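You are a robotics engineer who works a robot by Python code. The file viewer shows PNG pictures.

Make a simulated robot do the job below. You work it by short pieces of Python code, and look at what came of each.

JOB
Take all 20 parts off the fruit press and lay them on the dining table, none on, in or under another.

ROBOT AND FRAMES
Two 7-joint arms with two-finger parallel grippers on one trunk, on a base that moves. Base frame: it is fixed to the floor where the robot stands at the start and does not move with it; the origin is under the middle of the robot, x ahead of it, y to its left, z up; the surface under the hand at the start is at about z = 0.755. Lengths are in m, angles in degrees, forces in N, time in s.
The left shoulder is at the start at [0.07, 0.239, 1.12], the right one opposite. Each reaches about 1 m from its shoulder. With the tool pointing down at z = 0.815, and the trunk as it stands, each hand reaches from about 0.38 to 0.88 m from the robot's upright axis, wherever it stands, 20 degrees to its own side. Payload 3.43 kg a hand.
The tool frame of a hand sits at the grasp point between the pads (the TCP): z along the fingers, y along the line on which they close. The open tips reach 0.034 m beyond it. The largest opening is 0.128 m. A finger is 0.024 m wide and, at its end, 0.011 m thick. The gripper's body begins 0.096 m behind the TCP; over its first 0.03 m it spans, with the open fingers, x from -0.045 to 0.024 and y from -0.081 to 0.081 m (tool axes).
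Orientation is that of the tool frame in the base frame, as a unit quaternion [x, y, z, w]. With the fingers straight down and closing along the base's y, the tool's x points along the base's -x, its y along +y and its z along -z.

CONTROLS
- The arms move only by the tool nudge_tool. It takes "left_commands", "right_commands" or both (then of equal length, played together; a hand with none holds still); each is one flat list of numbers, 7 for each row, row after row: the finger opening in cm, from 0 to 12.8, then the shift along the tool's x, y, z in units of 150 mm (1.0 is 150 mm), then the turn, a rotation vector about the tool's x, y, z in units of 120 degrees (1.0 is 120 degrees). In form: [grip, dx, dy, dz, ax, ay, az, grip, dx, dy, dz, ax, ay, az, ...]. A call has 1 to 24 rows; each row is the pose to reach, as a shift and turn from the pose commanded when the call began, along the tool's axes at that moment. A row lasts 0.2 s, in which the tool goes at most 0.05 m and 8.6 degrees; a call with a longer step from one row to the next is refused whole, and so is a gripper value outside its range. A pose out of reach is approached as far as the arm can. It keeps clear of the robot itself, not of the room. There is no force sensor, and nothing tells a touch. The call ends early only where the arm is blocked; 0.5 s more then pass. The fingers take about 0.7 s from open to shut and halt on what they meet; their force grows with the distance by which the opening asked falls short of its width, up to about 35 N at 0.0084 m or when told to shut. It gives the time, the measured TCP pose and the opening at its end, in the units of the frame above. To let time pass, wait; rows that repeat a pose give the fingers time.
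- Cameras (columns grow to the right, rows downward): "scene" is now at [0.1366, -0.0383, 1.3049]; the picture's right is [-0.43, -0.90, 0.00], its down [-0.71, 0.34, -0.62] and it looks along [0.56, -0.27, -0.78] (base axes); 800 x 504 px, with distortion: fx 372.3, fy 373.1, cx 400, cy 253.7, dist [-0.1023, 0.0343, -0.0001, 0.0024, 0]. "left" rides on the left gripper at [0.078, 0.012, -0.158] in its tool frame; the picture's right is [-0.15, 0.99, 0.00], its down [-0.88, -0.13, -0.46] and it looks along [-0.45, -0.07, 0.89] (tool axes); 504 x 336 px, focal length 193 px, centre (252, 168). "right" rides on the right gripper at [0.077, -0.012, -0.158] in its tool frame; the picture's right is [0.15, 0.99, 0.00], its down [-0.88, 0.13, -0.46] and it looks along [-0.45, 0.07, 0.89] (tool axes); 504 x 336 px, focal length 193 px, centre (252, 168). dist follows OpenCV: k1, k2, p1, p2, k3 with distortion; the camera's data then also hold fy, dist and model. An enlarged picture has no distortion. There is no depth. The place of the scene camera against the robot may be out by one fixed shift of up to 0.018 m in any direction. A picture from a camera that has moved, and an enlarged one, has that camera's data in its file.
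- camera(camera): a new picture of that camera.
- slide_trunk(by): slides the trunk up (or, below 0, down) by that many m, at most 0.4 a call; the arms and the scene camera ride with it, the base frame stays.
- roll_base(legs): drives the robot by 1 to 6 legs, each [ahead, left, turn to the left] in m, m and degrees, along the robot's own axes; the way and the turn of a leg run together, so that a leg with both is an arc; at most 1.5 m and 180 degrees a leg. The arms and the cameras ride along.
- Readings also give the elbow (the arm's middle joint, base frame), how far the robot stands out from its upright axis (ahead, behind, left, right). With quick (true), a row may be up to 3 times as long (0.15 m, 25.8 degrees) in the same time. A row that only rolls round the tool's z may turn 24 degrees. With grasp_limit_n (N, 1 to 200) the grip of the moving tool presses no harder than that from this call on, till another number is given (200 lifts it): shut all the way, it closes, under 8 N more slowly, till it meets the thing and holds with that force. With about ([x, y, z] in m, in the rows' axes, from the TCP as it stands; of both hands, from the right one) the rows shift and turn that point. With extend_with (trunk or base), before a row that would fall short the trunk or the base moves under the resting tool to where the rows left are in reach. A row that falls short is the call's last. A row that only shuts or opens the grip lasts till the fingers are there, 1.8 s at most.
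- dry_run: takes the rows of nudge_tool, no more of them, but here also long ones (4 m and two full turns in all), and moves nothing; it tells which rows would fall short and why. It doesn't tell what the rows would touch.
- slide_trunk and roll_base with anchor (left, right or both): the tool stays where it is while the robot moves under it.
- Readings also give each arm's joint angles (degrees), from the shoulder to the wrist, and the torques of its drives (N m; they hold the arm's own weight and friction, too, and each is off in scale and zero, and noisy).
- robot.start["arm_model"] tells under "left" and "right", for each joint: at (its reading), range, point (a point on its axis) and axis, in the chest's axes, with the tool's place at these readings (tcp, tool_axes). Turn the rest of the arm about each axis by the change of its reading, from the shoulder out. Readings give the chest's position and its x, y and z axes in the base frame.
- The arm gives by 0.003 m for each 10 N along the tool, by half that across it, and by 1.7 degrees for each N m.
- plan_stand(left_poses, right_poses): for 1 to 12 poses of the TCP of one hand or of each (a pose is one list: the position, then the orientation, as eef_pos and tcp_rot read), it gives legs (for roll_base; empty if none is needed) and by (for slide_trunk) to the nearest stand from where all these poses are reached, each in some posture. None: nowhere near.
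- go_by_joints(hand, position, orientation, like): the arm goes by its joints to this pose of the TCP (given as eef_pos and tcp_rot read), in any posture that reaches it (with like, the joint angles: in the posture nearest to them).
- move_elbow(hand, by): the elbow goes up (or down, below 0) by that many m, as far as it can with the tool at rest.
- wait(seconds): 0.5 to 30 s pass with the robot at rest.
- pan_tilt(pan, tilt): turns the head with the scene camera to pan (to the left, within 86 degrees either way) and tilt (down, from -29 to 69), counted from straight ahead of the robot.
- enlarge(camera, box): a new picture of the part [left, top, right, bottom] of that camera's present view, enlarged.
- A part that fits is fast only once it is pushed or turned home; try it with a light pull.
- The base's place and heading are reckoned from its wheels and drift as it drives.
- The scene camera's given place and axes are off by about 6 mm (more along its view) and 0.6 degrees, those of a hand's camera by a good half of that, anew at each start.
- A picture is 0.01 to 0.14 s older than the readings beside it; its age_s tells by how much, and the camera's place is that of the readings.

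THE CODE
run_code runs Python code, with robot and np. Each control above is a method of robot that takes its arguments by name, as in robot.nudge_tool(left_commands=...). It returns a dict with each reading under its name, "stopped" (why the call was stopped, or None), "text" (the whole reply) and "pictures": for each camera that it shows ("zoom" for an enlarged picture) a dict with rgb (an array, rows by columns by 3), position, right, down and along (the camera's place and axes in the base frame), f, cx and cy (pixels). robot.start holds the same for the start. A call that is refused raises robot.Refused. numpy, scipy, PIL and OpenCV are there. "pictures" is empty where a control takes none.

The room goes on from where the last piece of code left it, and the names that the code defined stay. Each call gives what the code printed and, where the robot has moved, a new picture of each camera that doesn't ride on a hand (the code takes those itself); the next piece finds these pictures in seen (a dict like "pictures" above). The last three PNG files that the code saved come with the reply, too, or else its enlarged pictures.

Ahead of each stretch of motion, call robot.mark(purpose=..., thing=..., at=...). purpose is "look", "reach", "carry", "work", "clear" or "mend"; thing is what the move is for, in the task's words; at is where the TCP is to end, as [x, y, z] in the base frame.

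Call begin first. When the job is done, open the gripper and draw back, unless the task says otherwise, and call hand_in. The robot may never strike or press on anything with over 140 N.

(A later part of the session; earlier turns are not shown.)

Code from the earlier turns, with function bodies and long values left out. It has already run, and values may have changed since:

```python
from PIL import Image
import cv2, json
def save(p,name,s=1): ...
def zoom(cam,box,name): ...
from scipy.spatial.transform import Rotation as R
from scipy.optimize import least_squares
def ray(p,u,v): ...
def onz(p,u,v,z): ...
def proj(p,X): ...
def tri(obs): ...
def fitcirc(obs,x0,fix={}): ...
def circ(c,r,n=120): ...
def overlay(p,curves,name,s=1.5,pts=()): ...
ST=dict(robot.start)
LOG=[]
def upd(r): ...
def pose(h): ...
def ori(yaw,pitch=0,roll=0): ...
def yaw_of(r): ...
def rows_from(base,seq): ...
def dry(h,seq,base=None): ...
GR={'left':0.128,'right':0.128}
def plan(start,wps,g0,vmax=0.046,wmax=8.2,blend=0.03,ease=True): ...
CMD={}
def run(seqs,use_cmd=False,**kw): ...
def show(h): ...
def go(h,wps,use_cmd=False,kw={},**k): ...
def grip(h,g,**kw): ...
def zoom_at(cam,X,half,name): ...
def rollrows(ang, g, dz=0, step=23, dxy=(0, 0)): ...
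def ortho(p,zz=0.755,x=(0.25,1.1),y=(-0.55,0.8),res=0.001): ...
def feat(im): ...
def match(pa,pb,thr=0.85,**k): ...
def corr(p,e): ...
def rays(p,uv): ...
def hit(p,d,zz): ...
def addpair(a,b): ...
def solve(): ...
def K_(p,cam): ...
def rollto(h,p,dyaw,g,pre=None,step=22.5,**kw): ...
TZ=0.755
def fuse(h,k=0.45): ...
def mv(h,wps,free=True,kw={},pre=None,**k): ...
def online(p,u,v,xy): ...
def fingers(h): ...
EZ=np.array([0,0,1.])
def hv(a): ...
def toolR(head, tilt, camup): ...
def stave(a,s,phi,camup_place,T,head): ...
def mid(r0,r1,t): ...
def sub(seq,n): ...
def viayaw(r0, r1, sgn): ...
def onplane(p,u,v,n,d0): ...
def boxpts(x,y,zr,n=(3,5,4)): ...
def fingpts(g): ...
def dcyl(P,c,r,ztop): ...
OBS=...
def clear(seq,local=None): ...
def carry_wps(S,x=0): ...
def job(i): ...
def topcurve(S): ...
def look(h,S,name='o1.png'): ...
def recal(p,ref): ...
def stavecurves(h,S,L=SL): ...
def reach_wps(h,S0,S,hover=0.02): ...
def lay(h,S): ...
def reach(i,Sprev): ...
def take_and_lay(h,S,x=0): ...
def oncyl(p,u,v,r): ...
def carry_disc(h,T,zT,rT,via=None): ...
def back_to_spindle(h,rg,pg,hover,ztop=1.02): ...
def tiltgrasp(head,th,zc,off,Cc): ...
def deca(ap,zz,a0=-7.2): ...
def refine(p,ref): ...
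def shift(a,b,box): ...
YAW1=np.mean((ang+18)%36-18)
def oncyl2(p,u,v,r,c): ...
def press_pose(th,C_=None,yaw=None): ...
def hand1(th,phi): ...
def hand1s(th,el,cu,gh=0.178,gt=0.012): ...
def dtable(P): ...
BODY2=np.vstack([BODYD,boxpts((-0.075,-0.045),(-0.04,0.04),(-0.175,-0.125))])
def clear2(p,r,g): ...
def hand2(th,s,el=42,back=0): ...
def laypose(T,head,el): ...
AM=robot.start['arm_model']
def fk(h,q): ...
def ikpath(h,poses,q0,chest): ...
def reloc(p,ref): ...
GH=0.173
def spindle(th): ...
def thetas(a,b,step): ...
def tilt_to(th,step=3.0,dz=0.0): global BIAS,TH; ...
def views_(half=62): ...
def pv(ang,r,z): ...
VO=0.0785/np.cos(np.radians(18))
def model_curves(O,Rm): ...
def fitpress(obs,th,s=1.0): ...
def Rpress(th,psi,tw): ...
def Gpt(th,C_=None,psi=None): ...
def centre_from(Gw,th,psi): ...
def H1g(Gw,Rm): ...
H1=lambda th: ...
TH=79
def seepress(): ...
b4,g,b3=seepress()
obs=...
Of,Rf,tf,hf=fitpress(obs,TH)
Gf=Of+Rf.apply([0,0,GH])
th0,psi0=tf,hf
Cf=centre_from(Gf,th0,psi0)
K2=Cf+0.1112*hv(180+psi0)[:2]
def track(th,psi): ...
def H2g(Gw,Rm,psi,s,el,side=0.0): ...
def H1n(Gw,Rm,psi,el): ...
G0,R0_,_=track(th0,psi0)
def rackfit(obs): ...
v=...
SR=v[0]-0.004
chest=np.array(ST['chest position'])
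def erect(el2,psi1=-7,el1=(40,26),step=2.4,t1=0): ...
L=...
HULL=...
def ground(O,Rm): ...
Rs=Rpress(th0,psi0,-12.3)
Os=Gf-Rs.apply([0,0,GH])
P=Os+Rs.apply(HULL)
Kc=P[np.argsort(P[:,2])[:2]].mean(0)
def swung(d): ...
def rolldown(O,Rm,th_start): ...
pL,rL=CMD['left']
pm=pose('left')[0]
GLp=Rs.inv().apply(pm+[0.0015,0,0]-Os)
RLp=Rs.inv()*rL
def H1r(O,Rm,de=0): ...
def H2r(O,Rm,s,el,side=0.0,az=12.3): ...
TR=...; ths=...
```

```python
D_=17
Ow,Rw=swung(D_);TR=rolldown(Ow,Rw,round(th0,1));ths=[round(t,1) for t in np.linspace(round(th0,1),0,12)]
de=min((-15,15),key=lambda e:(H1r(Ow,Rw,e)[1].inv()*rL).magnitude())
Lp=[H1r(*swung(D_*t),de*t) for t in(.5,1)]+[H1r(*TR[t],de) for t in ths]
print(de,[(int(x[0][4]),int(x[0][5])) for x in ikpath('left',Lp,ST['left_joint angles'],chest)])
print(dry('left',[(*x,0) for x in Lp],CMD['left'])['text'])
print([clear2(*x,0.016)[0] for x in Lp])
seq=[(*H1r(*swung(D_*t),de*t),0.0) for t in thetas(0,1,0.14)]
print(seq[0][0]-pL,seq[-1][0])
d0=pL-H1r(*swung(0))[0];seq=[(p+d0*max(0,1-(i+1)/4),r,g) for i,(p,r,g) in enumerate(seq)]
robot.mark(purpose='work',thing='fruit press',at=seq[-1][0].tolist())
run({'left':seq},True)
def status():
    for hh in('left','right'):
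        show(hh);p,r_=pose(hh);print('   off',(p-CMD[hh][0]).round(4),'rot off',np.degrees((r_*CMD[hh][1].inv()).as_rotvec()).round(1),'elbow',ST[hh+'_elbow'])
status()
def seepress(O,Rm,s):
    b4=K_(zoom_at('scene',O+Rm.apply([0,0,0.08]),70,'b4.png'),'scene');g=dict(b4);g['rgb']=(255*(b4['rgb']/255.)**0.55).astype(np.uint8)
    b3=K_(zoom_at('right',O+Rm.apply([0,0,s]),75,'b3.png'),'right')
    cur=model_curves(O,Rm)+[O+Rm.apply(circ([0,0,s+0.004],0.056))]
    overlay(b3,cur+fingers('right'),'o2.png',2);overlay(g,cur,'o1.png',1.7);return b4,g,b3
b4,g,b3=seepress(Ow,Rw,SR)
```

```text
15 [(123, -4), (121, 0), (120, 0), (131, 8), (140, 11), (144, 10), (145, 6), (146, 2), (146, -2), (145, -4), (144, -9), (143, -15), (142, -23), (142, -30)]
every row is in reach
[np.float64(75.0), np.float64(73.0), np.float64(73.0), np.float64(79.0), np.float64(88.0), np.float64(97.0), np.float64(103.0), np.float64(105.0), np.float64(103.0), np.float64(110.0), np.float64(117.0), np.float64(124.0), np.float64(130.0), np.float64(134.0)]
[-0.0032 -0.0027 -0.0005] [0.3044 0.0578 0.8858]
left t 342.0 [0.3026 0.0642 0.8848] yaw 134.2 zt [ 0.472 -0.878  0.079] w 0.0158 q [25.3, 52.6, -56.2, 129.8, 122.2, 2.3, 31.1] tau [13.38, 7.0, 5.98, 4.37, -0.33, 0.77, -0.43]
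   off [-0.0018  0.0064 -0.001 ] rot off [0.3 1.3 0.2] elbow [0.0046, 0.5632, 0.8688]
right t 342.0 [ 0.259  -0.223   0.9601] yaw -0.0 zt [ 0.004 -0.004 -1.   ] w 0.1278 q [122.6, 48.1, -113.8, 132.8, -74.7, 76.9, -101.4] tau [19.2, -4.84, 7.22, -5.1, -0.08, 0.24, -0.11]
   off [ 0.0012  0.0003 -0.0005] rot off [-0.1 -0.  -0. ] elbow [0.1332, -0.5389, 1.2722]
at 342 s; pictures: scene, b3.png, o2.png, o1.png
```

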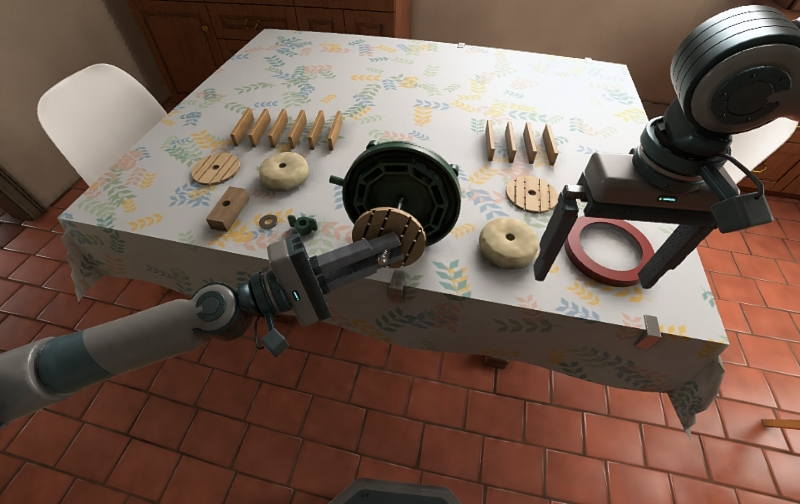

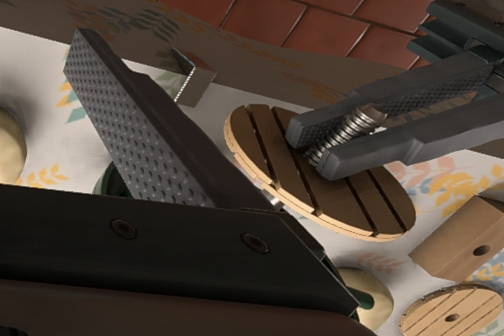

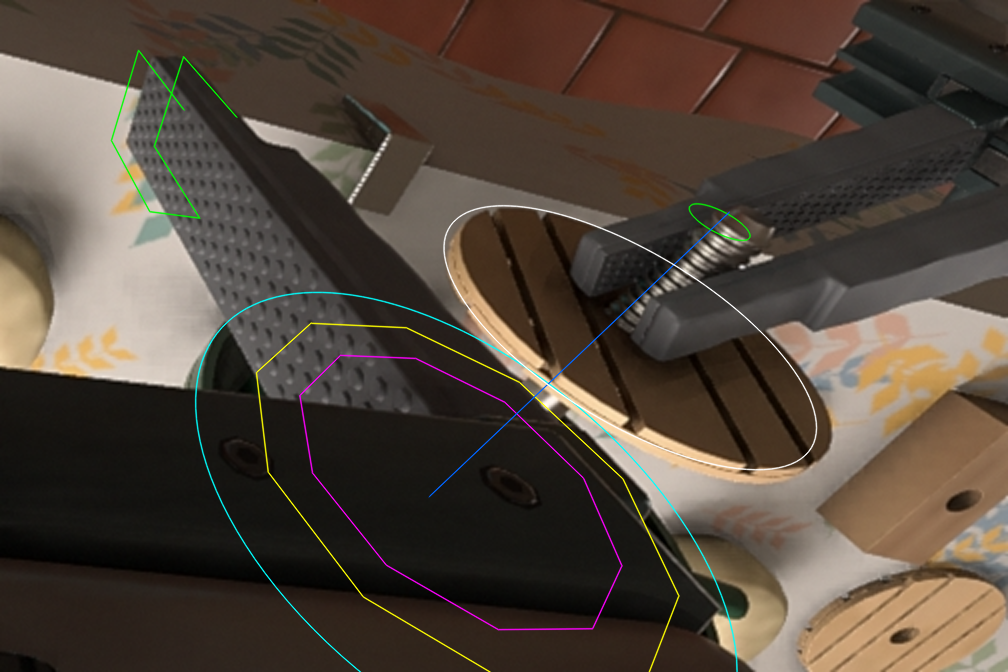

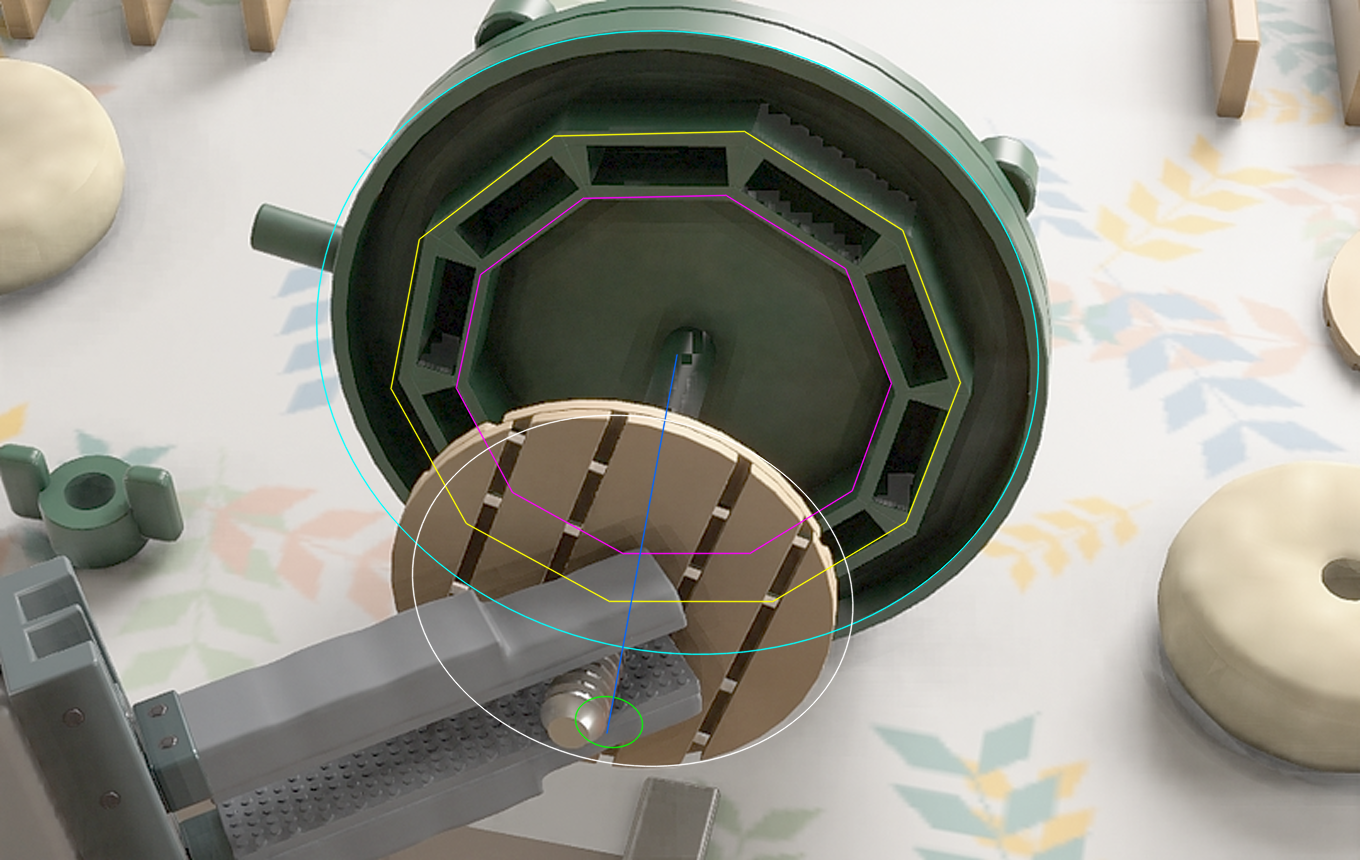

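```python
print(OBS)
print(BODY2.shape,BODY2.min(0),BODY2.max(0))
status()
print(ST.keys())
```

```text
[(array([0.56 , 0.049]), 0.08, 0.802), (array([0.56 , 0.049]), 0.106, 0.802), (array([0.56 , 0.049]), 0.009, 0.955), (array([ 0.452, -0.37 ]), 0.085, 0.775), (array([0.449, 0.24 ]), 0.03, 0.787), (array([0.48, 0.41]), 0.054, 0.785), (array([0.575, 0.165]), 0.022, 0.79), (array([0.715, 0.49 ]), 0.009, 0.792), (array([0.737, 0.49 ]), 0.009, 0.792), (array([0.759, 0.49 ]), 0.009, 0.792), (array([0.781, 0.49 ]), 0.009, 0.792), (array([0.803, 0.49 ]), 0.009, 0.792), (array([0.825, 0.49 ]), 0.009, 0.792), (array([0.715, 0.44 ]), 0.009, 0.792), (array([0.737, 0.44 ]), 0.009, 0.792), (array([0.759, 0.44 ]), 0.009, 0.792), (array([0.781, 0.44 ]), 0.009, 0.792), (array([0.803, 0.44 ]), 0.009, 0.792), (array([0.825, 0.44 ]), 0.009, 0.792), (array([0.715, 0.39 ]), 0.009, 0.792), (array([0.737, 0.39 ]), 0.009, 0.792), (array([0.759, 0.39 ]), 0.009, 0.792), (array([0.781, 0.39 ]), 0.009, 0.792), (array([0.803, 0.39 ]), 0.009, 0.792), (array([0.825, 0.39 ]), 0.009, 0.792), (array([0.715, 0.34 ]), 0.009, 0.792), (array([0.737, 0.34 ]), 0.009, 0.792), (array([0.759, 0.34 ]), 0.009, 0.792), (array([0.781, 0.34 ]), 0.009, 0.792), (array([0.803, 0.34 ]), 0.009, 0.792), (array([0.825, 0.34 ]), 0.009, 0.792), (array([0.715, 0.29 ]), 0.009, 0.792), (array([0.737, 0.29 ]), 0.009, 0.792), (array([0.759, 0.29 ]), 0.009, 0.792), (array([0.781, 0.29 ]), 0.009, 0.792), (array([0.803, 0.29 ]), 0.009, 0.792), (array([0.825, 0.29 ]), 0.009, 0.792), (array([0.715, 0.24 ]), 0.009, 0.792), (array([0.737, 0.24 ]), 0.009, 0.792), (array([0.759, 0.24 ]), 0.009, 0.792), (array([0.781, 0.24 ]), 0.009, 0.792), (array([0.803, 0.24 ]), 0.009, 0.792), (array([0.825, 0.24 ]), 0.009, 0.792), (array([ 0.715, -0.3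  ]), 0.009, 0.792), (array([ 0.737, -0.3  ]), 0.009, 0.792), (array([ 0.759, -0.3  ]), 0.009, 0.792), (array([ 0.781, -0.3  ]), 0.009, 0.792), (array([ 0.803, -0.3  ]), 0.009, 0.792), (array([ 0.825, -0.3  ]), 0.009, 0.792), (array([ 0.715, -0.25 ]), 0.009, 0.792), (array([ 0.737, -0.25 ]), 0.009, 0.792), (array([ 0.759, -0.25 ]), 0.009, 0.792), (array([ 0.781, -0.25 ]), 0.009, 0.792), (array([ 0.803, -0.25 ]), 0.009, 0.792), (array([ 0.825, -0.25 ]), 0.009, 0.792), (array([ 0.715, -0.2  ]), 0.009, 0.792), (array([ 0.737, -0.2  ]), 0.009, 0.792), (array([ 0.759, -0.2  ]), 0.009, 0.792), (array([ 0.781, -0.2  ]), 0.009, 0.792), (array([ 0.803, -0.2  ]), 0.009, 0.792), (array([ 0.825, -0.2  ]), 0.009, 0.792), (array([ 0.715, -0.15 ]), 0.009, 0.792), (array([ 0.737, -0.15 ]), 0.009, 0.792), (array([ 0.759, -0.15 ]), 0.009, 0.792), (array([ 0.781, -0.15 ]), 0.009, 0.792), (array([ 0.803, -0.15 ]), 0.009, 0.792), (array([ 0.825, -0.15 ]), 0.009, 0.792), (array([ 0.625, -0.42 ]), 0.056, 0.771), (array([ 0.6  , -0.235]), 0.056, 0.765), (array([ 0.44 , -0.165]), 0.056, 0.79), (array([0.62 , 0.505]), 0.056, 0.765), (array([0.605, 0.325]), 0.056, 0.791)]
(2268, 3) [-0.075 -0.085 -0.3  ] [ 0.105  0.085 -0.096]
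left t 342.0 [0.3026 0.0642 0.8848] yaw 134.2 zt [ 0.472 -0.878  0.079] w 0.0158 q [25.3, 52.6, -56.2, 129.8, 122.2, 2.3, 31.1] tau [13.38, 7.0, 5.98, 4.37, -0.33, 0.77, -0.43]
   off [-0.0018  0.0064 -0.001 ] rot off [0.3 1.3 0.2] elbow [0.0046, 0.5632, 0.8688]
right t 342.0 [ 0.259  -0.223   0.9601] yaw -0.0 zt [ 0.004 -0.004 -1.   ] w 0.1278 q [122.6, 48.1, -113.8, 132.8, -74.7, 76.9, -101.4] tau [19.2, -4.84, 7.22, -5.1, -0.08, 0.24, -0.11]
   off [ 0.0012  0.0003 -0.0005] rot off [-0.1 -0.  -0. ] elbow [0.1332, -0.5389, 1.2722]
dict_keys(['stopped', 'text', 'time_s', 'left_eef_pos', 'left_tcp_rot', 'left_width', 'left_joint angles', 'left_joint torques', 'left_elbow', 'right_eef_pos', 'right_tcp_rot', 'right_width', 'right_joint angles', 'right_joint torques', 'right_elbow', 'trunk travel left (down, up)', 'robot x, y, heading', 'stands out', 'chest position', 'chest axes', 'head pan, tilt', 'pictures', 'arm_model', "left joints allow a turn about the tool's z of", "right joints allow a turn about the tool's z of"])
at 342 s; pictures: none, as the robot has not moved
```

```python
b4,g,b3=seepress(Ow,Rw,SR)
Image.fromarray(cv2.resize(g['rgb'],None,fx=1.7,fy=1.7,interpolation=cv2.INTER_CUBIC)).save('g4.png')
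print(b4['rgb'].shape,b3['rgb'].shape)
```

```text
(506, 800, 3) (336, 504, 3)
at 342 s; pictures: o2.png, o1.png, g4.png
```

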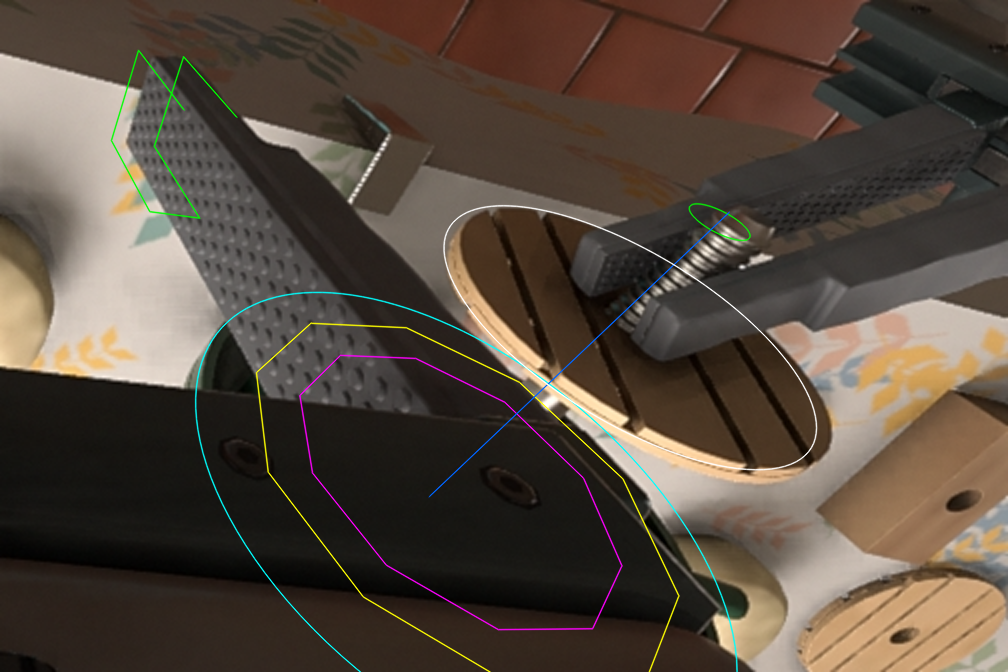

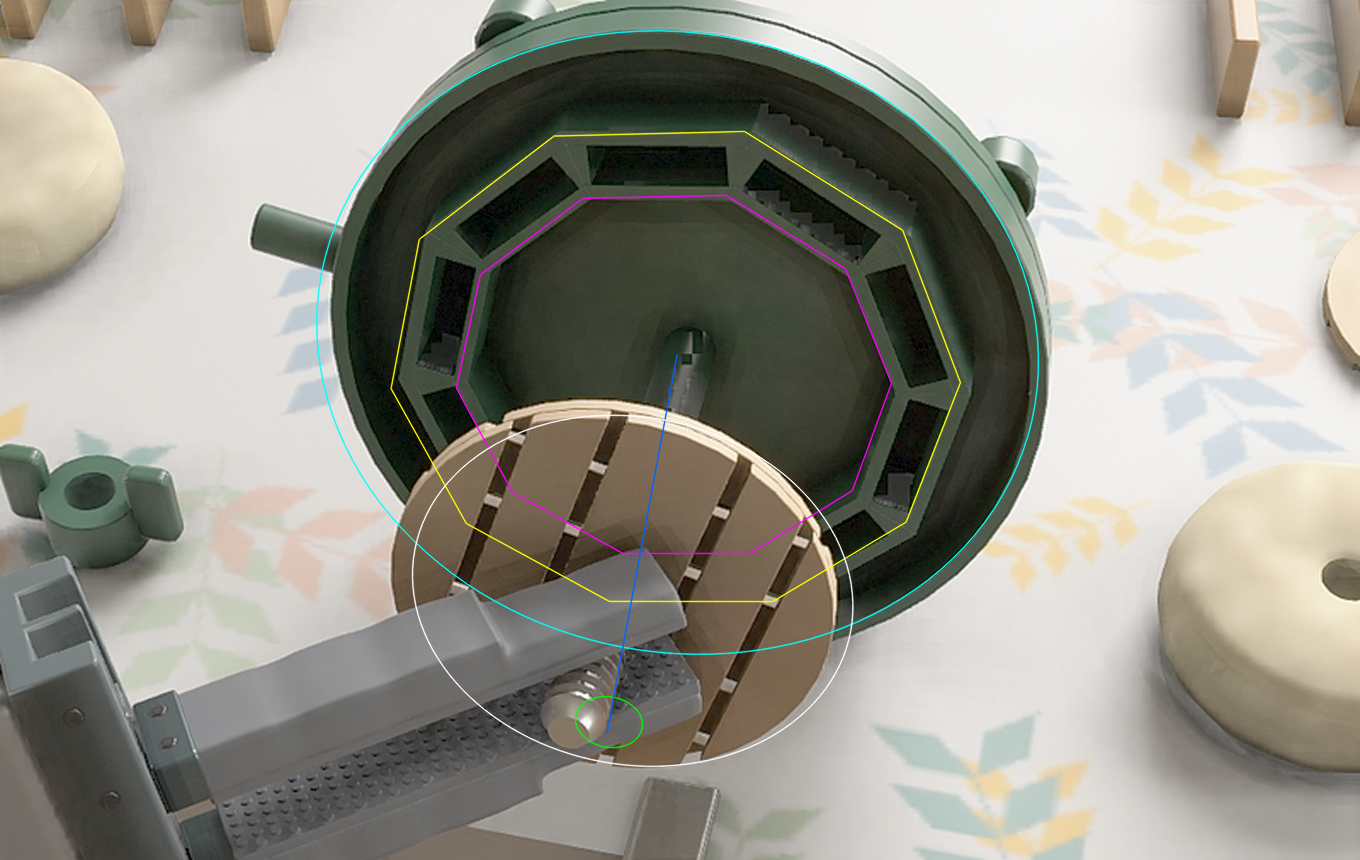

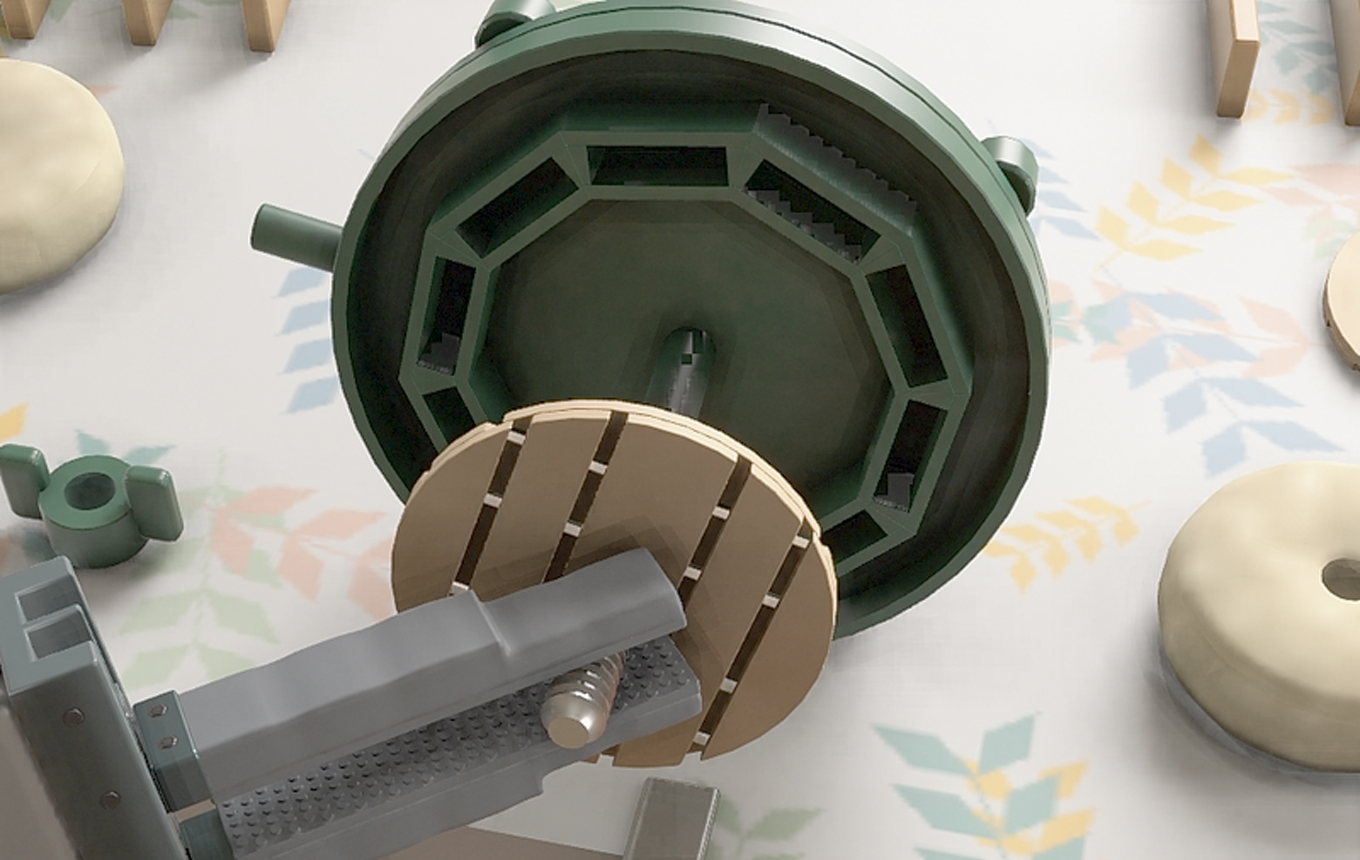

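```python
obs=[(b4,1.7,pv(a,VO,0.047),uv) for a,uv in [(0,(748,133)),(36,(558,131)),(72,(427,232)),(108,(399,380)),(-36,(912,238)),(-72,(972,392)),(-108,(915,531))]]
obs+=[(b4,1.7,np.array([0,0,0.199]),(567,732)),(b3,2,np.array([0,0,0.199]),(760,229))]
Of,Rf,thf,hdf=fitpress(obs,78)
cur=model_curves(Of,Rf)+[Of+Rf.apply(circ([0,0,SR+0.004],0.056))]
overlay(b3,cur,'o2.png',2);overlay(g,cur,'o1.png',1.7)
robs=[(b4,1.7,uv) for uv in[(392,560),(410,497),(440,462),(560,419),(640,421),(700,441),(780,492),(834,580),(828,660),(790,722),(730,752),(660,765)]]+[(b3,2,uv) for uv in[(462,243),(500,208),(480,290),(560,365),(640,425),(740,465),(800,463),(831,425),(815,370)]]
print(rackfit(robs))
print('RLp',RLp.as_matrix().round(3),GLp,GH,SR)
print('Ow',Ow,'Of',Of,np.degrees((Rf*Rw.inv()).as_rotvec()))
p,r=pose('left');print('left in press frame',Rf.inv().apply(p-Of),(Rf.inv()*r).as_matrix().round(3))
pl,rl=H1r(Of,Rf,15);print(pl-p,np.degrees((rl*r.inv()).as_rotvec()))
```

```text
res 6.3 tilt 78.0 heading -4.6 upright-yaw -15.4 O [0.4765 0.0406 0.8507] grip [0.3078 0.0541 0.8868]
grip in tool [ 0.0005 -0.001   0.0115] axis in tool [ 0.8583 -0.0212 -0.5127]
rack top s 0.1501 tilt [ 2.572 -0.887] [ 0.0001 -0.001 ] 2.3349189154609205
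[ 0.1501  0.0449 -0.0155  0.0001 -0.001 ]
RLp [[ 0.144 -0.968  0.203]
 [-0.643 -0.248 -0.724]
 [ 0.752 -0.026 -0.659]] [-0.0005  0.0093  0.18  ] 0.173 0.14435971603343947
Ow [0.478  0.0464 0.8495] Of [0.4765 0.0406 0.8507] [-1.4207  0.175  -4.0598]
left in press frame [-0.0034  0.0096  0.1785] [[ 0.102 -0.972  0.211]
 [-0.503 -0.233 -0.832]
 [ 0.858 -0.021 -0.513]]
[0.0017 0.001  0.0024] [-1.7623 -1.1468 -4.2112]
at 342 s; pictures: o2.png, o1.png
```

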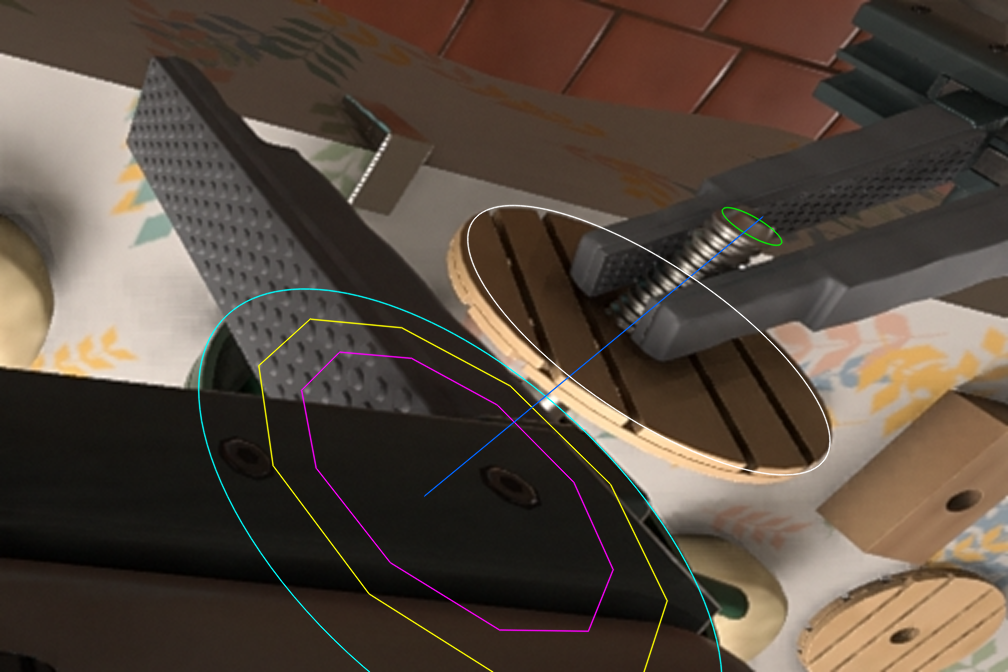

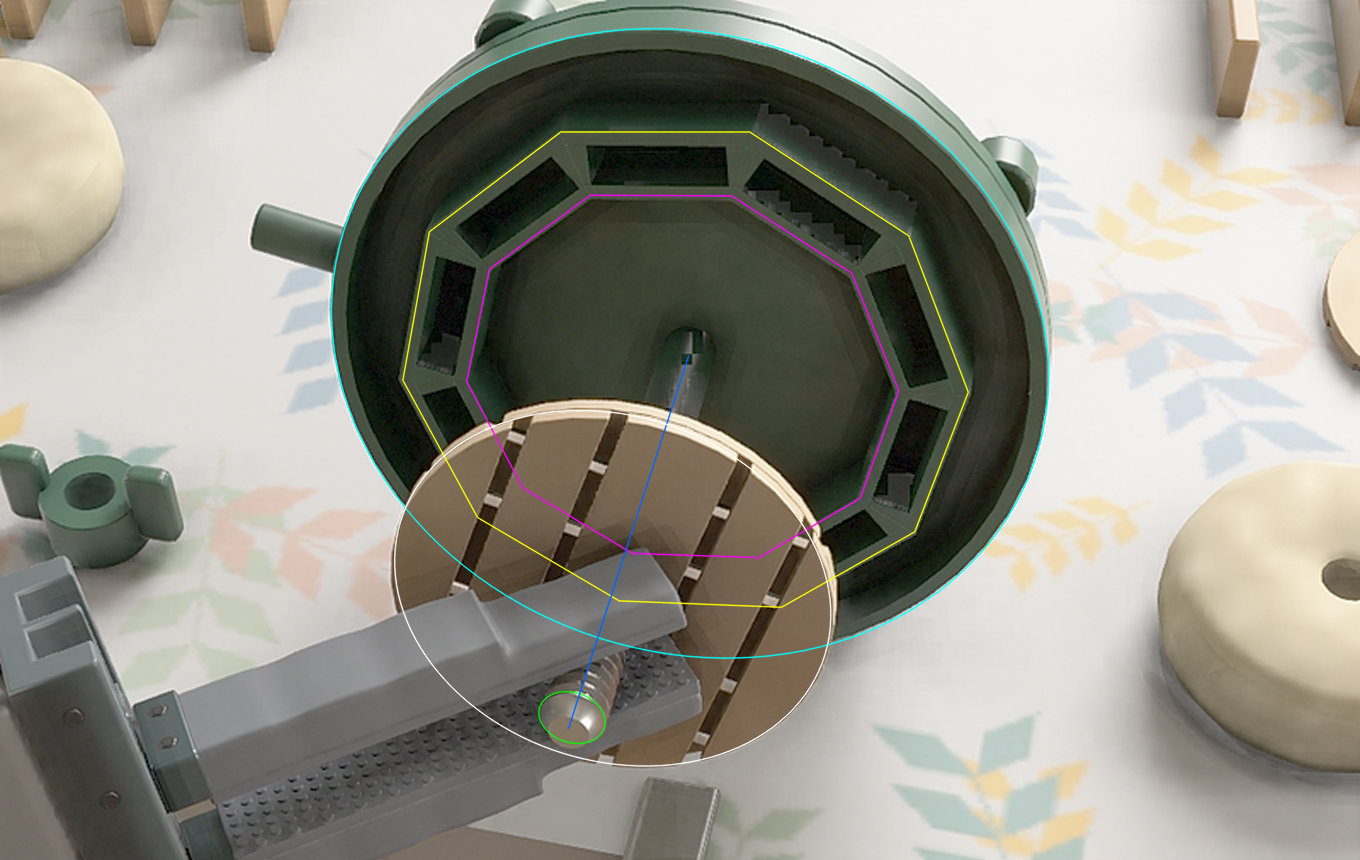

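```python
print(LOG[-1]);print(LOG[-2][:900])
print(AM['left']['range'],AM['right']['range'])
SR=0.1455
for el in(30,35,40):
  for side in(0.085,0):
    p,r=H2r(Of,Rf,SR,el,side)
    print(el,side,p,r.as_matrix().round(2).tolist())
```

```text
time_s: 342.0
left_eef_pos: [0.3026, 0.0642, 0.8848]
left_tcp_rot: [0.253, -0.63, 0.73, -0.082]
left_width: 0.0158
left_joint angles: [25.3, 52.6, -56.2, 129.8, 122.2, 2.3, 31.1]
left_joint torques: [13.38, 7.0, 5.98, 4.37, -0.33, 0.77, -0.43]
left_elbow: [0.0046, 0.5632, 0.8688]
right_eef_pos: [0.259, -0.223, 0.9601]
right_tcp_rot: [0.0, 1.0, -0.002, 0.002]
right_width: 0.1278
right_joint angles: [122.6, 48.1, -113.8, 132.8, -74.7, 76.9, -101.4]
right_joint torques: [19.2, -4.84, 7.22, -5.1, -0.08, 0.24, -0.11]
right_elbow: [0.1332, -0.5389, 1.2722]
left joints allow a turn about the tool's z of: [230.0, -180.0]
trunk travel left (down, up): [-0.595, 0.345]
robot x, y, heading: [-0.2036, 0.0021, 0.1]
stands out: [0.536, 0.298, 0.645, 0.618]
chest position: [-0.1789, 0.0002, 1.1175]
chest axes: [[0.9998, -0.0006, -0.0218], [0.0006, 1.0, -0.0005], [0.0218, 0.0005, 0.9998]]
head pan, tilt: [5.1, 50.0]
time_s: 339.7
left_eef_pos: [0.3092, 0.0958, 0.8866]
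left_tcp_rot: [0.242, -0.658, 0.711, -0.051]
left_width: 0.0157
left_joint angles: [23.0, 56.0, -48.3, 127.8, 126.4, -8.7, 32.1]
left_joint torques: [12.47, 12.09, 7.87, 1.26, -0.04, 2.08, -0.37]
left_elbow: [-0.0131, 0.5778, 0.8829]
right_eef_pos: [0.2591, -0.2237, 0.9597]
right_tcp_rot: [0.0, 1.0, -0.001, 0.002]
right_width: 0.1278
right_joint angles: [122.5, 48.1, -113.8, 132.8, -74.7, 76.8, -101.4]
right_joint torques: [19.5, -4.87, 7.26, -5.05, -0.02, 0.26, -0.07]
right_elbow: [0.1348, -0.5408, 1.2707]
left joints allow a turn about the tool's z of: [230.0, -170.0]
trunk travel left (down, up): [-0.595, 0.345]
robot x, y, heading: [-0.2036, 0.0021, 0.1]
stands out: [0.541, 0.298, 0.663, 0.619]
chest position: [-0.1781, -0.0009, 1.1169]
chest axes: [[0.9998, -0.0007, -0.0217], [0.0007, 1.0, 0.0003], [0.0217, -0.0003, 0.9998]]
head 
[[-66.0, 170.0], [-23.0, 147.0], [-147.0, 147.0], [2.0, 144.0], [-164.0, 164.0], [-115.0, 115.0], [-172.0, 172.0]] [[-66.0, 170.0], [-23.0, 147.0], [-147.0, 147.0], [2.0, 144.0], [-164.0, 164.0], [-115.0, 115.0], [-172.0, 172.0]]
30 0.085 [ 0.3167 -0.0501  0.8858] [[-0.81, 0.21, 0.55], [0.57, 0.01, 0.82], [0.17, 0.98, -0.13]]
30 0 [0.3231 0.0346 0.8837] [[-0.81, 0.21, 0.55], [0.57, 0.01, 0.82], [0.17, 0.98, -0.13]]
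35 0.085 [ 0.3153 -0.049   0.8861] [[-0.76, 0.21, 0.62], [0.64, 0.01, 0.77], [0.16, 0.98, -0.14]]
35 0 [0.3216 0.0357 0.884 ] [[-0.76, 0.21, 0.62], [0.64, 0.01, 0.77], [0.16, 0.98, -0.14]]
40 0.085 [ 0.314  -0.0478  0.8864] [[-0.7, 0.21, 0.68], [0.7, 0.01, 0.71], [0.14, 0.98, -0.15]]
40 0 [0.3203 0.0369 0.8842] [[-0.7, 0.21, 0.68], [0.7, 0.01, 0.71], [0.14, 0.98, -0.15]]
at 342 s; pictures: none, as the robot has not moved
```

```python
TR=rolldown(Of,Rf,78.0)
Oe,Re=TR[0.0];print('end',Oe,YAW1+np.degrees(Re.as_rotvec()[2]))
el=35
ppre,rpre=H2r(Of,Rf,SR,el,0.085);pg,rg=H2r(Of,Rf,SR,el,0)
p0,r0=CMD['right']
wps=[dict(p=[0.275,-0.16,0.915],r=mid(r0,rpre,0.75),b=0.06),dict(p=ppre,r=rpre,b=0)]
seq=plan(CMD['right'],wps,0.128)
print(len(seq));print(np.array([clear2(*s) for s in seq]).T)
er=[(*H2r(*TR[t],SR,el),0.112) for t in(70.,60.,50.,40.,30.,20.,10.,0.)]
print(dry('right',sub(seq,10)+[(pg,rg,0.128)]+er,CMD['right'])['text'])
ch=np.array(ST['chest position'])
for o in ikpath('right',[s[:2] for s in sub(seq,10)+[(pg,rg,0)]+er],ST['right_joint angles'],ch): print(o)
```

```text
end [0.5473 0.0396 0.755 ] -12.368474284143268
13
[[280. 273. 259. 244. 227. 208. 189. 170. 151. 130. 105.  82.  71.]
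 [167. 155. 143. 131. 121. 111. 102.  95.  88.  78.  65.  54.  47.]]
every row is in reach
(array([ 120.,   50., -113.,  133.,  -76.,   75., -101.]), 0.0, array([ 0.15, -0.55,  1.26]))
(array([ 117.,   54., -111.,  134.,  -78.,   70.,  -99.]), 0.01, array([ 0.14, -0.57,  1.23]))
(array([ 112.,   62., -109.,  138.,  -85.,   58.,  -94.]), 0.01, array([ 0.1, -0.6,  1.2]))
(array([ 108.,   65., -108.,  139.,  -89.,   52.,  -91.]), 0.01, array([ 0.09, -0.61,  1.18]))
(array([ 104.,   68., -107.,  141.,  -95.,   45.,  -87.]), 0.01, array([ 0.07, -0.63,  1.16]))
(array([  93.,   72., -104.,  143., -113.,   32.,  -73.]), 0.04, array([ 0.05, -0.64,  1.12]))
(array([  83.,   73.,  -99.,  144., -128.,   26.,  -62.]), 0.04, array([ 0.04, -0.64,  1.09]))
(array([  65.,   71.,  -86.,  144., -147.,   25.,  -47.]), 0.04, array([ 0.04, -0.63,  1.05]))
(array([  28.,   52.,  -54.,  140., -164.,   32.,  -44.]), 0.04, array([ 0.04, -0.56,  0.88]))
(array([  21.,   44.,  -47.,  138., -162.,   33.,  -52.]), 0.01, array([ 0.02, -0.52,  0.82]))
(array([  20.,   27.,  -47.,  135., -164.,   43.,  -61.]), 0.02, array([ 0.04, -0.41,  0.76]))
(array([  23.,   25.,  -42.,  134., -154.,   50.,  -59.]), 0.01, array([ 0.06, -0.4 ,  0.76]))
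(array([  29.,   24.,  -40.,  131., -144.,   58.,  -54.]), 0.0, array([ 0.11, -0.39,  0.78]))
(array([  38.,   21.,  -40.,  126., -136.,   68.,  -48.]), 0.0, array([ 0.16, -0.38,  0.82]))
(array([  45.,   19.,  -39.,  117., -127.,   74.,  -45.]), 0.0, array([ 0.2 , -0.36,  0.85]))
(array([  50.,   17.,  -38.,  107., -117.,   76.,  -45.]), 0.0, array([ 0.22, -0.35,  0.87]))
(array([  53.,   16.,  -36.,   96., -109.,   78.,  -47.]), 0.01, array([ 0.23, -0.34,  0.89]))
(array([  56.,   14.,  -35.,   84., -101.,   81.,  -49.]), 0.01, array([ 0.25, -0.33,  0.9 ]))
(array([ 59.,  12., -34.,  70., -95.,  84., -52.]), 0.01, array([ 0.26, -0.31,  0.92]))
at 342 s; pictures: scene
```

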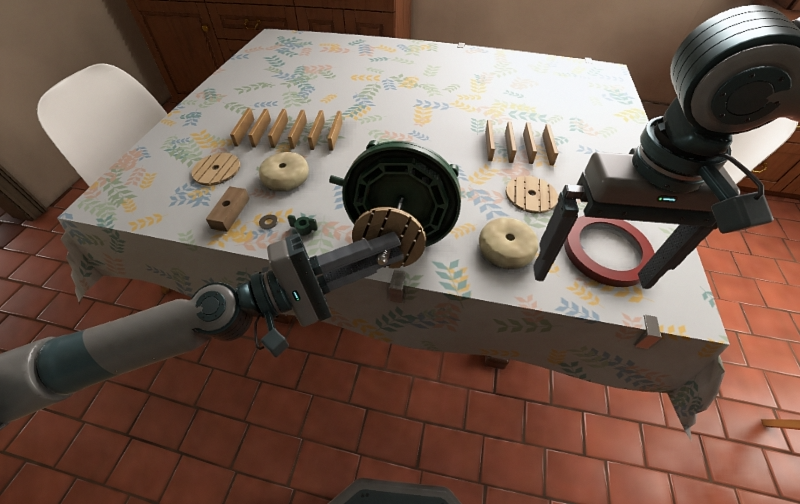

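```python
for el_ in(28,35):
  for az in(-10,12.3,30,45):
    ppre_,rpre_=H2r(Of,Rf,SR,el_,0.085,az);pg_,rg_=H2r(Of,Rf,SR,el_,0,az)
    sq=plan(CMD['right'],[dict(p=ppre_,r=rpre_,b=0)],0.128)
    er_=[(*H2r(*TR[t],SR,el_,0,az),0.112) for t in(70.,60.,50.,40.,30.,20.,10.,0.)]
    o=ikpath('right',[s[:2] for s in sub(sq,8)+[(pg_,rg_,0)]+er_],ST['right_joint angles'],ch)
    print(el_,az,len(sq),'pre',o[7],'\n      grip',o[8],'\n      mid',o[12],'\n      end',o[-1],dry('right',sub(sq,8)+[(pg_,rg_,0.128)]+er_,CMD['right'])['text'][:100])
```

```text
28 -10 15 pre (array([   7.,   38.,  -43.,  123., -143.,   -3.,  -73.]), 0.01, array([-0.05, -0.49,  0.77])) 
      grip (array([   8.,   23.,  -41.,  124., -145.,   11.,  -79.]), 0.01, array([-0.03, -0.39,  0.72])) 
      mid (array([  25.,    8.,  -25.,  123., -142.,   65.,  -48.]), 0.01, array([ 0.09, -0.28,  0.74])) 
      end (array([  43.,    7.,  -19.,   91., -119.,   78.,  -32.]), 0.0, array([ 0.2 , -0.28,  0.83])) every row is in reach
28 12.3 13 pre (array([  28.,   50.,  -54.,  134., -155.,   21.,  -53.]), 0.02, array([ 0.04, -0.55,  0.86])) 
      grip (array([  27.,   34.,  -53.,  132., -157.,   33.,  -59.]), 0.02, array([ 0.07, -0.46,  0.8 ])) 
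      mid (array([  50.,   27.,  -49.,  114., -117.,   58.,  -46.]), 0.01, array([ 0.2 , -0.41,  0.88])) 
      end (array([ 60.,  16., -42.,  69., -82.,  73., -56.]), 0.01, array([ 0.26, -0.34,  0.93])) every row is in reach
28 30 11 pre (array([  61.,   53.,  -78.,  138., -147.,   35.,  -47.]), 0.01, array([ 0.14, -0.56,  0.99])) 
      grip (array([  54.,   39.,  -75.,  134., -155.,   45.,  -46.]), 0.02, array([ 0.18, -0.48,  0.92])) 
      mid (array([ 73.,  31., -71., 104., -91.,  53., -60.]), 0.01, array([ 0.26, -0.43,  1.01])) 
      end (array([ 74.,  12., -62.,  42., -57.,  85., -83.]), 0.02, array([ 0.3 , -0.3 ,  1.01])) every row is in reach
28 45 9 pre (array([  84.,   48.,  -92.,  137., -132.,   44.,  -50.]), 0.01, array([ 0.2 , -0.54,  1.09])) 
      grip (array([  75.,   36.,  -90.,  134., -144.,   52.,  -44.]), 0.02, array([ 0.24, -0.47,  1.03])) 
      mid (array([ 83.,  27., -81.,  94., -75.,  60., -76.]), 0.01, array([ 0.28, -0.4 ,  1.08])) 
      end (array([  82.,   -2.,  -73.,   10.,  -50.,  102., -105.]), 3.64, array([ 0.31, -0.2 ,  1.07])) right hand would fall short: row 17 (row 17: the arm is stretched; short by 0.027 m and 9.0 degrees;
35 -10 15 pre (array([  -1.,   30.,  -34.,  128., -156.,    7.,  -66.]), 0.01, array([-0.09, -0.44,  0.74])) 
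      grip (array([   2.,   16.,  -35.,  128., -156.,   20.,  -75.]), 0.01, array([-0.07, -0.34,  0.7 ])) 
      mid (array([  24.,    0.,  -22.,  125., -151.,   77.,  -49.]), 0.01, array([ 0.09, -0.23,  0.74])) 
      end (array([  46.,    3.,  -17.,   90., -126.,   87.,  -31.]), 0.0, array([ 0.22, -0.25,  0.84])) every row is in reach
35 12.3 13 pre (array([  22.,   45.,  -48.,  138., -164.,   32.,  -50.]), 0.03, array([ 0.03, -0.52,  0.83])) 
      grip (array([  20.,   27.,  -47.,  135., -164.,   43.,  -60.]), 0.02, array([ 0.04, -0.41,  0.76])) 
      mid (array([  45.,   19.,  -39.,  117., -127.,   74.,  -45.]), 0.0, array([ 0.2 , -0.36,  0.85])) 
      end (array([ 59.,  12., -34.,  70., -95.,  84., -52.]), 0.01, array([ 0.26, -0.31,  0.92])) every row is in reach
35 30 11 pre (array([  58.,   50.,  -76.,  142., -158.,   46.,  -39.]), 0.02, array([ 0.14, -0.55,  0.97])) 
      grip (array([  51.,   36.,  -74.,  138., -164.,   56.,  -42.]), 0.02, array([ 0.18, -0.46,  0.9 ])) 
      mid (array([  70.,   28.,  -67.,  107., -103.,   62.,  -51.]), 0.01, array([ 0.26, -0.42,  1.  ])) 
      end (array([ 74.,  11., -58.,  46., -68.,  86., -77.]), 0.02, array([ 0.3 , -0.29,  1.02])) every row is in reach
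35 45 9 pre (array([  82.,   45.,  -90.,  141., -143.,   55.,  -41.]), 0.01, array([ 0.21, -0.52,  1.07])) 
      grip (array([  74.,   33.,  -90.,  137., -153.,   63.,  -37.]), 0.01, array([ 0.25, -0.45,  1.01])) 
      mid (array([ 84.,  26., -80.,  98., -85.,  62., -67.]), 0.01, array([ 0.28, -0.4 ,  1.08])) 
      end (array([  83.,   -3.,  -72.,   11.,  -57.,  102., -104.]), 2.24, array([ 0.31, -0.19,  1.08])) right hand would fall short: row 17 (row 17: the arm is stretched; short by 0.021 m and 7.0 degrees;
at 342 s; pictures: scene
```

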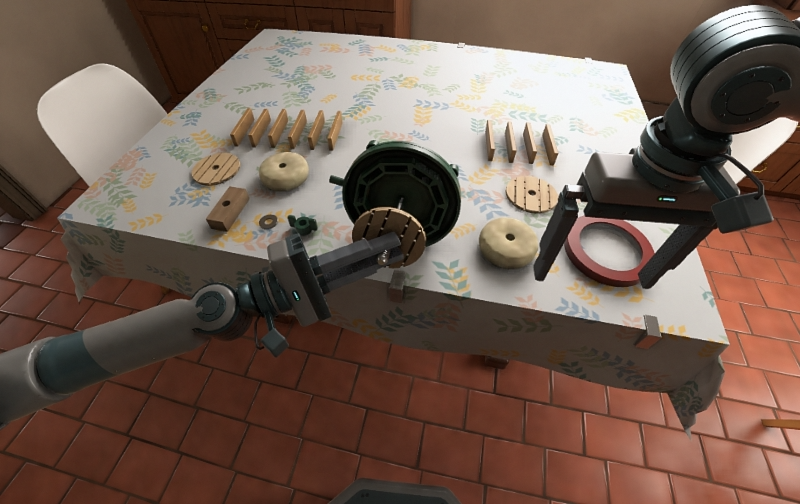

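```python
EL,AZ=35,25
CP=np.array([-0.006,0,0.026])   # where the rack's centre sits in the right tool
def H2r(O,Rm,s,el=EL,side=0.0,az=AZ):
    r=toolR(YAW1+az+90,90-el,True)
    return O+Rm.apply(s*EZ-r.apply(CP)+side*hv(YAW1+az-90)),Rm*r
def laypose(T,head,el,z=0.0095):
    r=toolR(head,90-el,True);return np.array([*T,TZ+z])-r.apply(CP),r
ppre,rpre=H2r(Of,Rf,SR,EL,0.075);pg,rg=H2r(Of,Rf,SR)
seq=plan(CMD['right'],[dict(p=ppre,r=rpre,b=0,w=7.0)],0.128)
print(len(seq),ppre,np.array([clear2(*s) for s in seq]).T)
er=[(*H2r(*TR[t],SR-0.01),0.112) for t in(70.,60.,50.,40.,30.,20.,10.,0.)]
t=dry('right',sub(seq,12)+[(pg,rg,0.128)]+er,CMD['right'])['text'];print(t)
assert 'every row is in reach' in t
pl,rl=CMD['left'];n=len(seq)
seqL=[(pl+np.array([-0.0012,0.0050,0])*(i+1)/n,rl,GR['left']) for i in range(n)]
print(GR)
robot.mark(purpose='reach',thing='bottom rack',at=[float(x) for x in pg])
run({'left':seqL,'right':seq},True);status()
b4,g,b3=seepress(Of,Rf,SR)
```

```text
13 [ 0.3128 -0.0367  0.9074] [[279. 276. 266. 254. 239. 222. 205. 188. 170. 153. 136. 119. 112.]
 [168. 157. 146. 135. 125. 116. 107.  98.  91.  84.  78.  72.  70.]]
every row is in reach
{'left': 0.0, 'right': 0.128}
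left t 345.8 [0.302  0.0649 0.8836] yaw 134.5 zt [ 0.465 -0.882  0.082] w 0.0157 q [23.0, 52.0, -53.2, 129.5, 122.1, 0.0, 30.7] tau [14.52, 8.46, 6.7, 7.47, -0.27, 1.03, -0.44]
   off [-0.0012  0.0021 -0.0022] rot off [ 0.2  1.1 -0.3] elbow [-0.002, 0.5641, 0.8609]
right t 345.8 [ 0.3128 -0.0359  0.9076] yaw -44.6 zt [ 0.582  0.75  -0.315] w 0.1278 q [52.0, 49.2, -73.0, 143.3, -166.3, 45.7, -35.3] tau [16.47, 6.64, 6.81, 2.08, -5.07, -0.3, 0.0]
   off [-0.      0.0008  0.0002] rot off [ 0.1  0.1 -0.1] elbow [0.1093, -0.5401, 0.9349]
at 346 s; pictures: scene, b3.png, o2.png, o1.png
```

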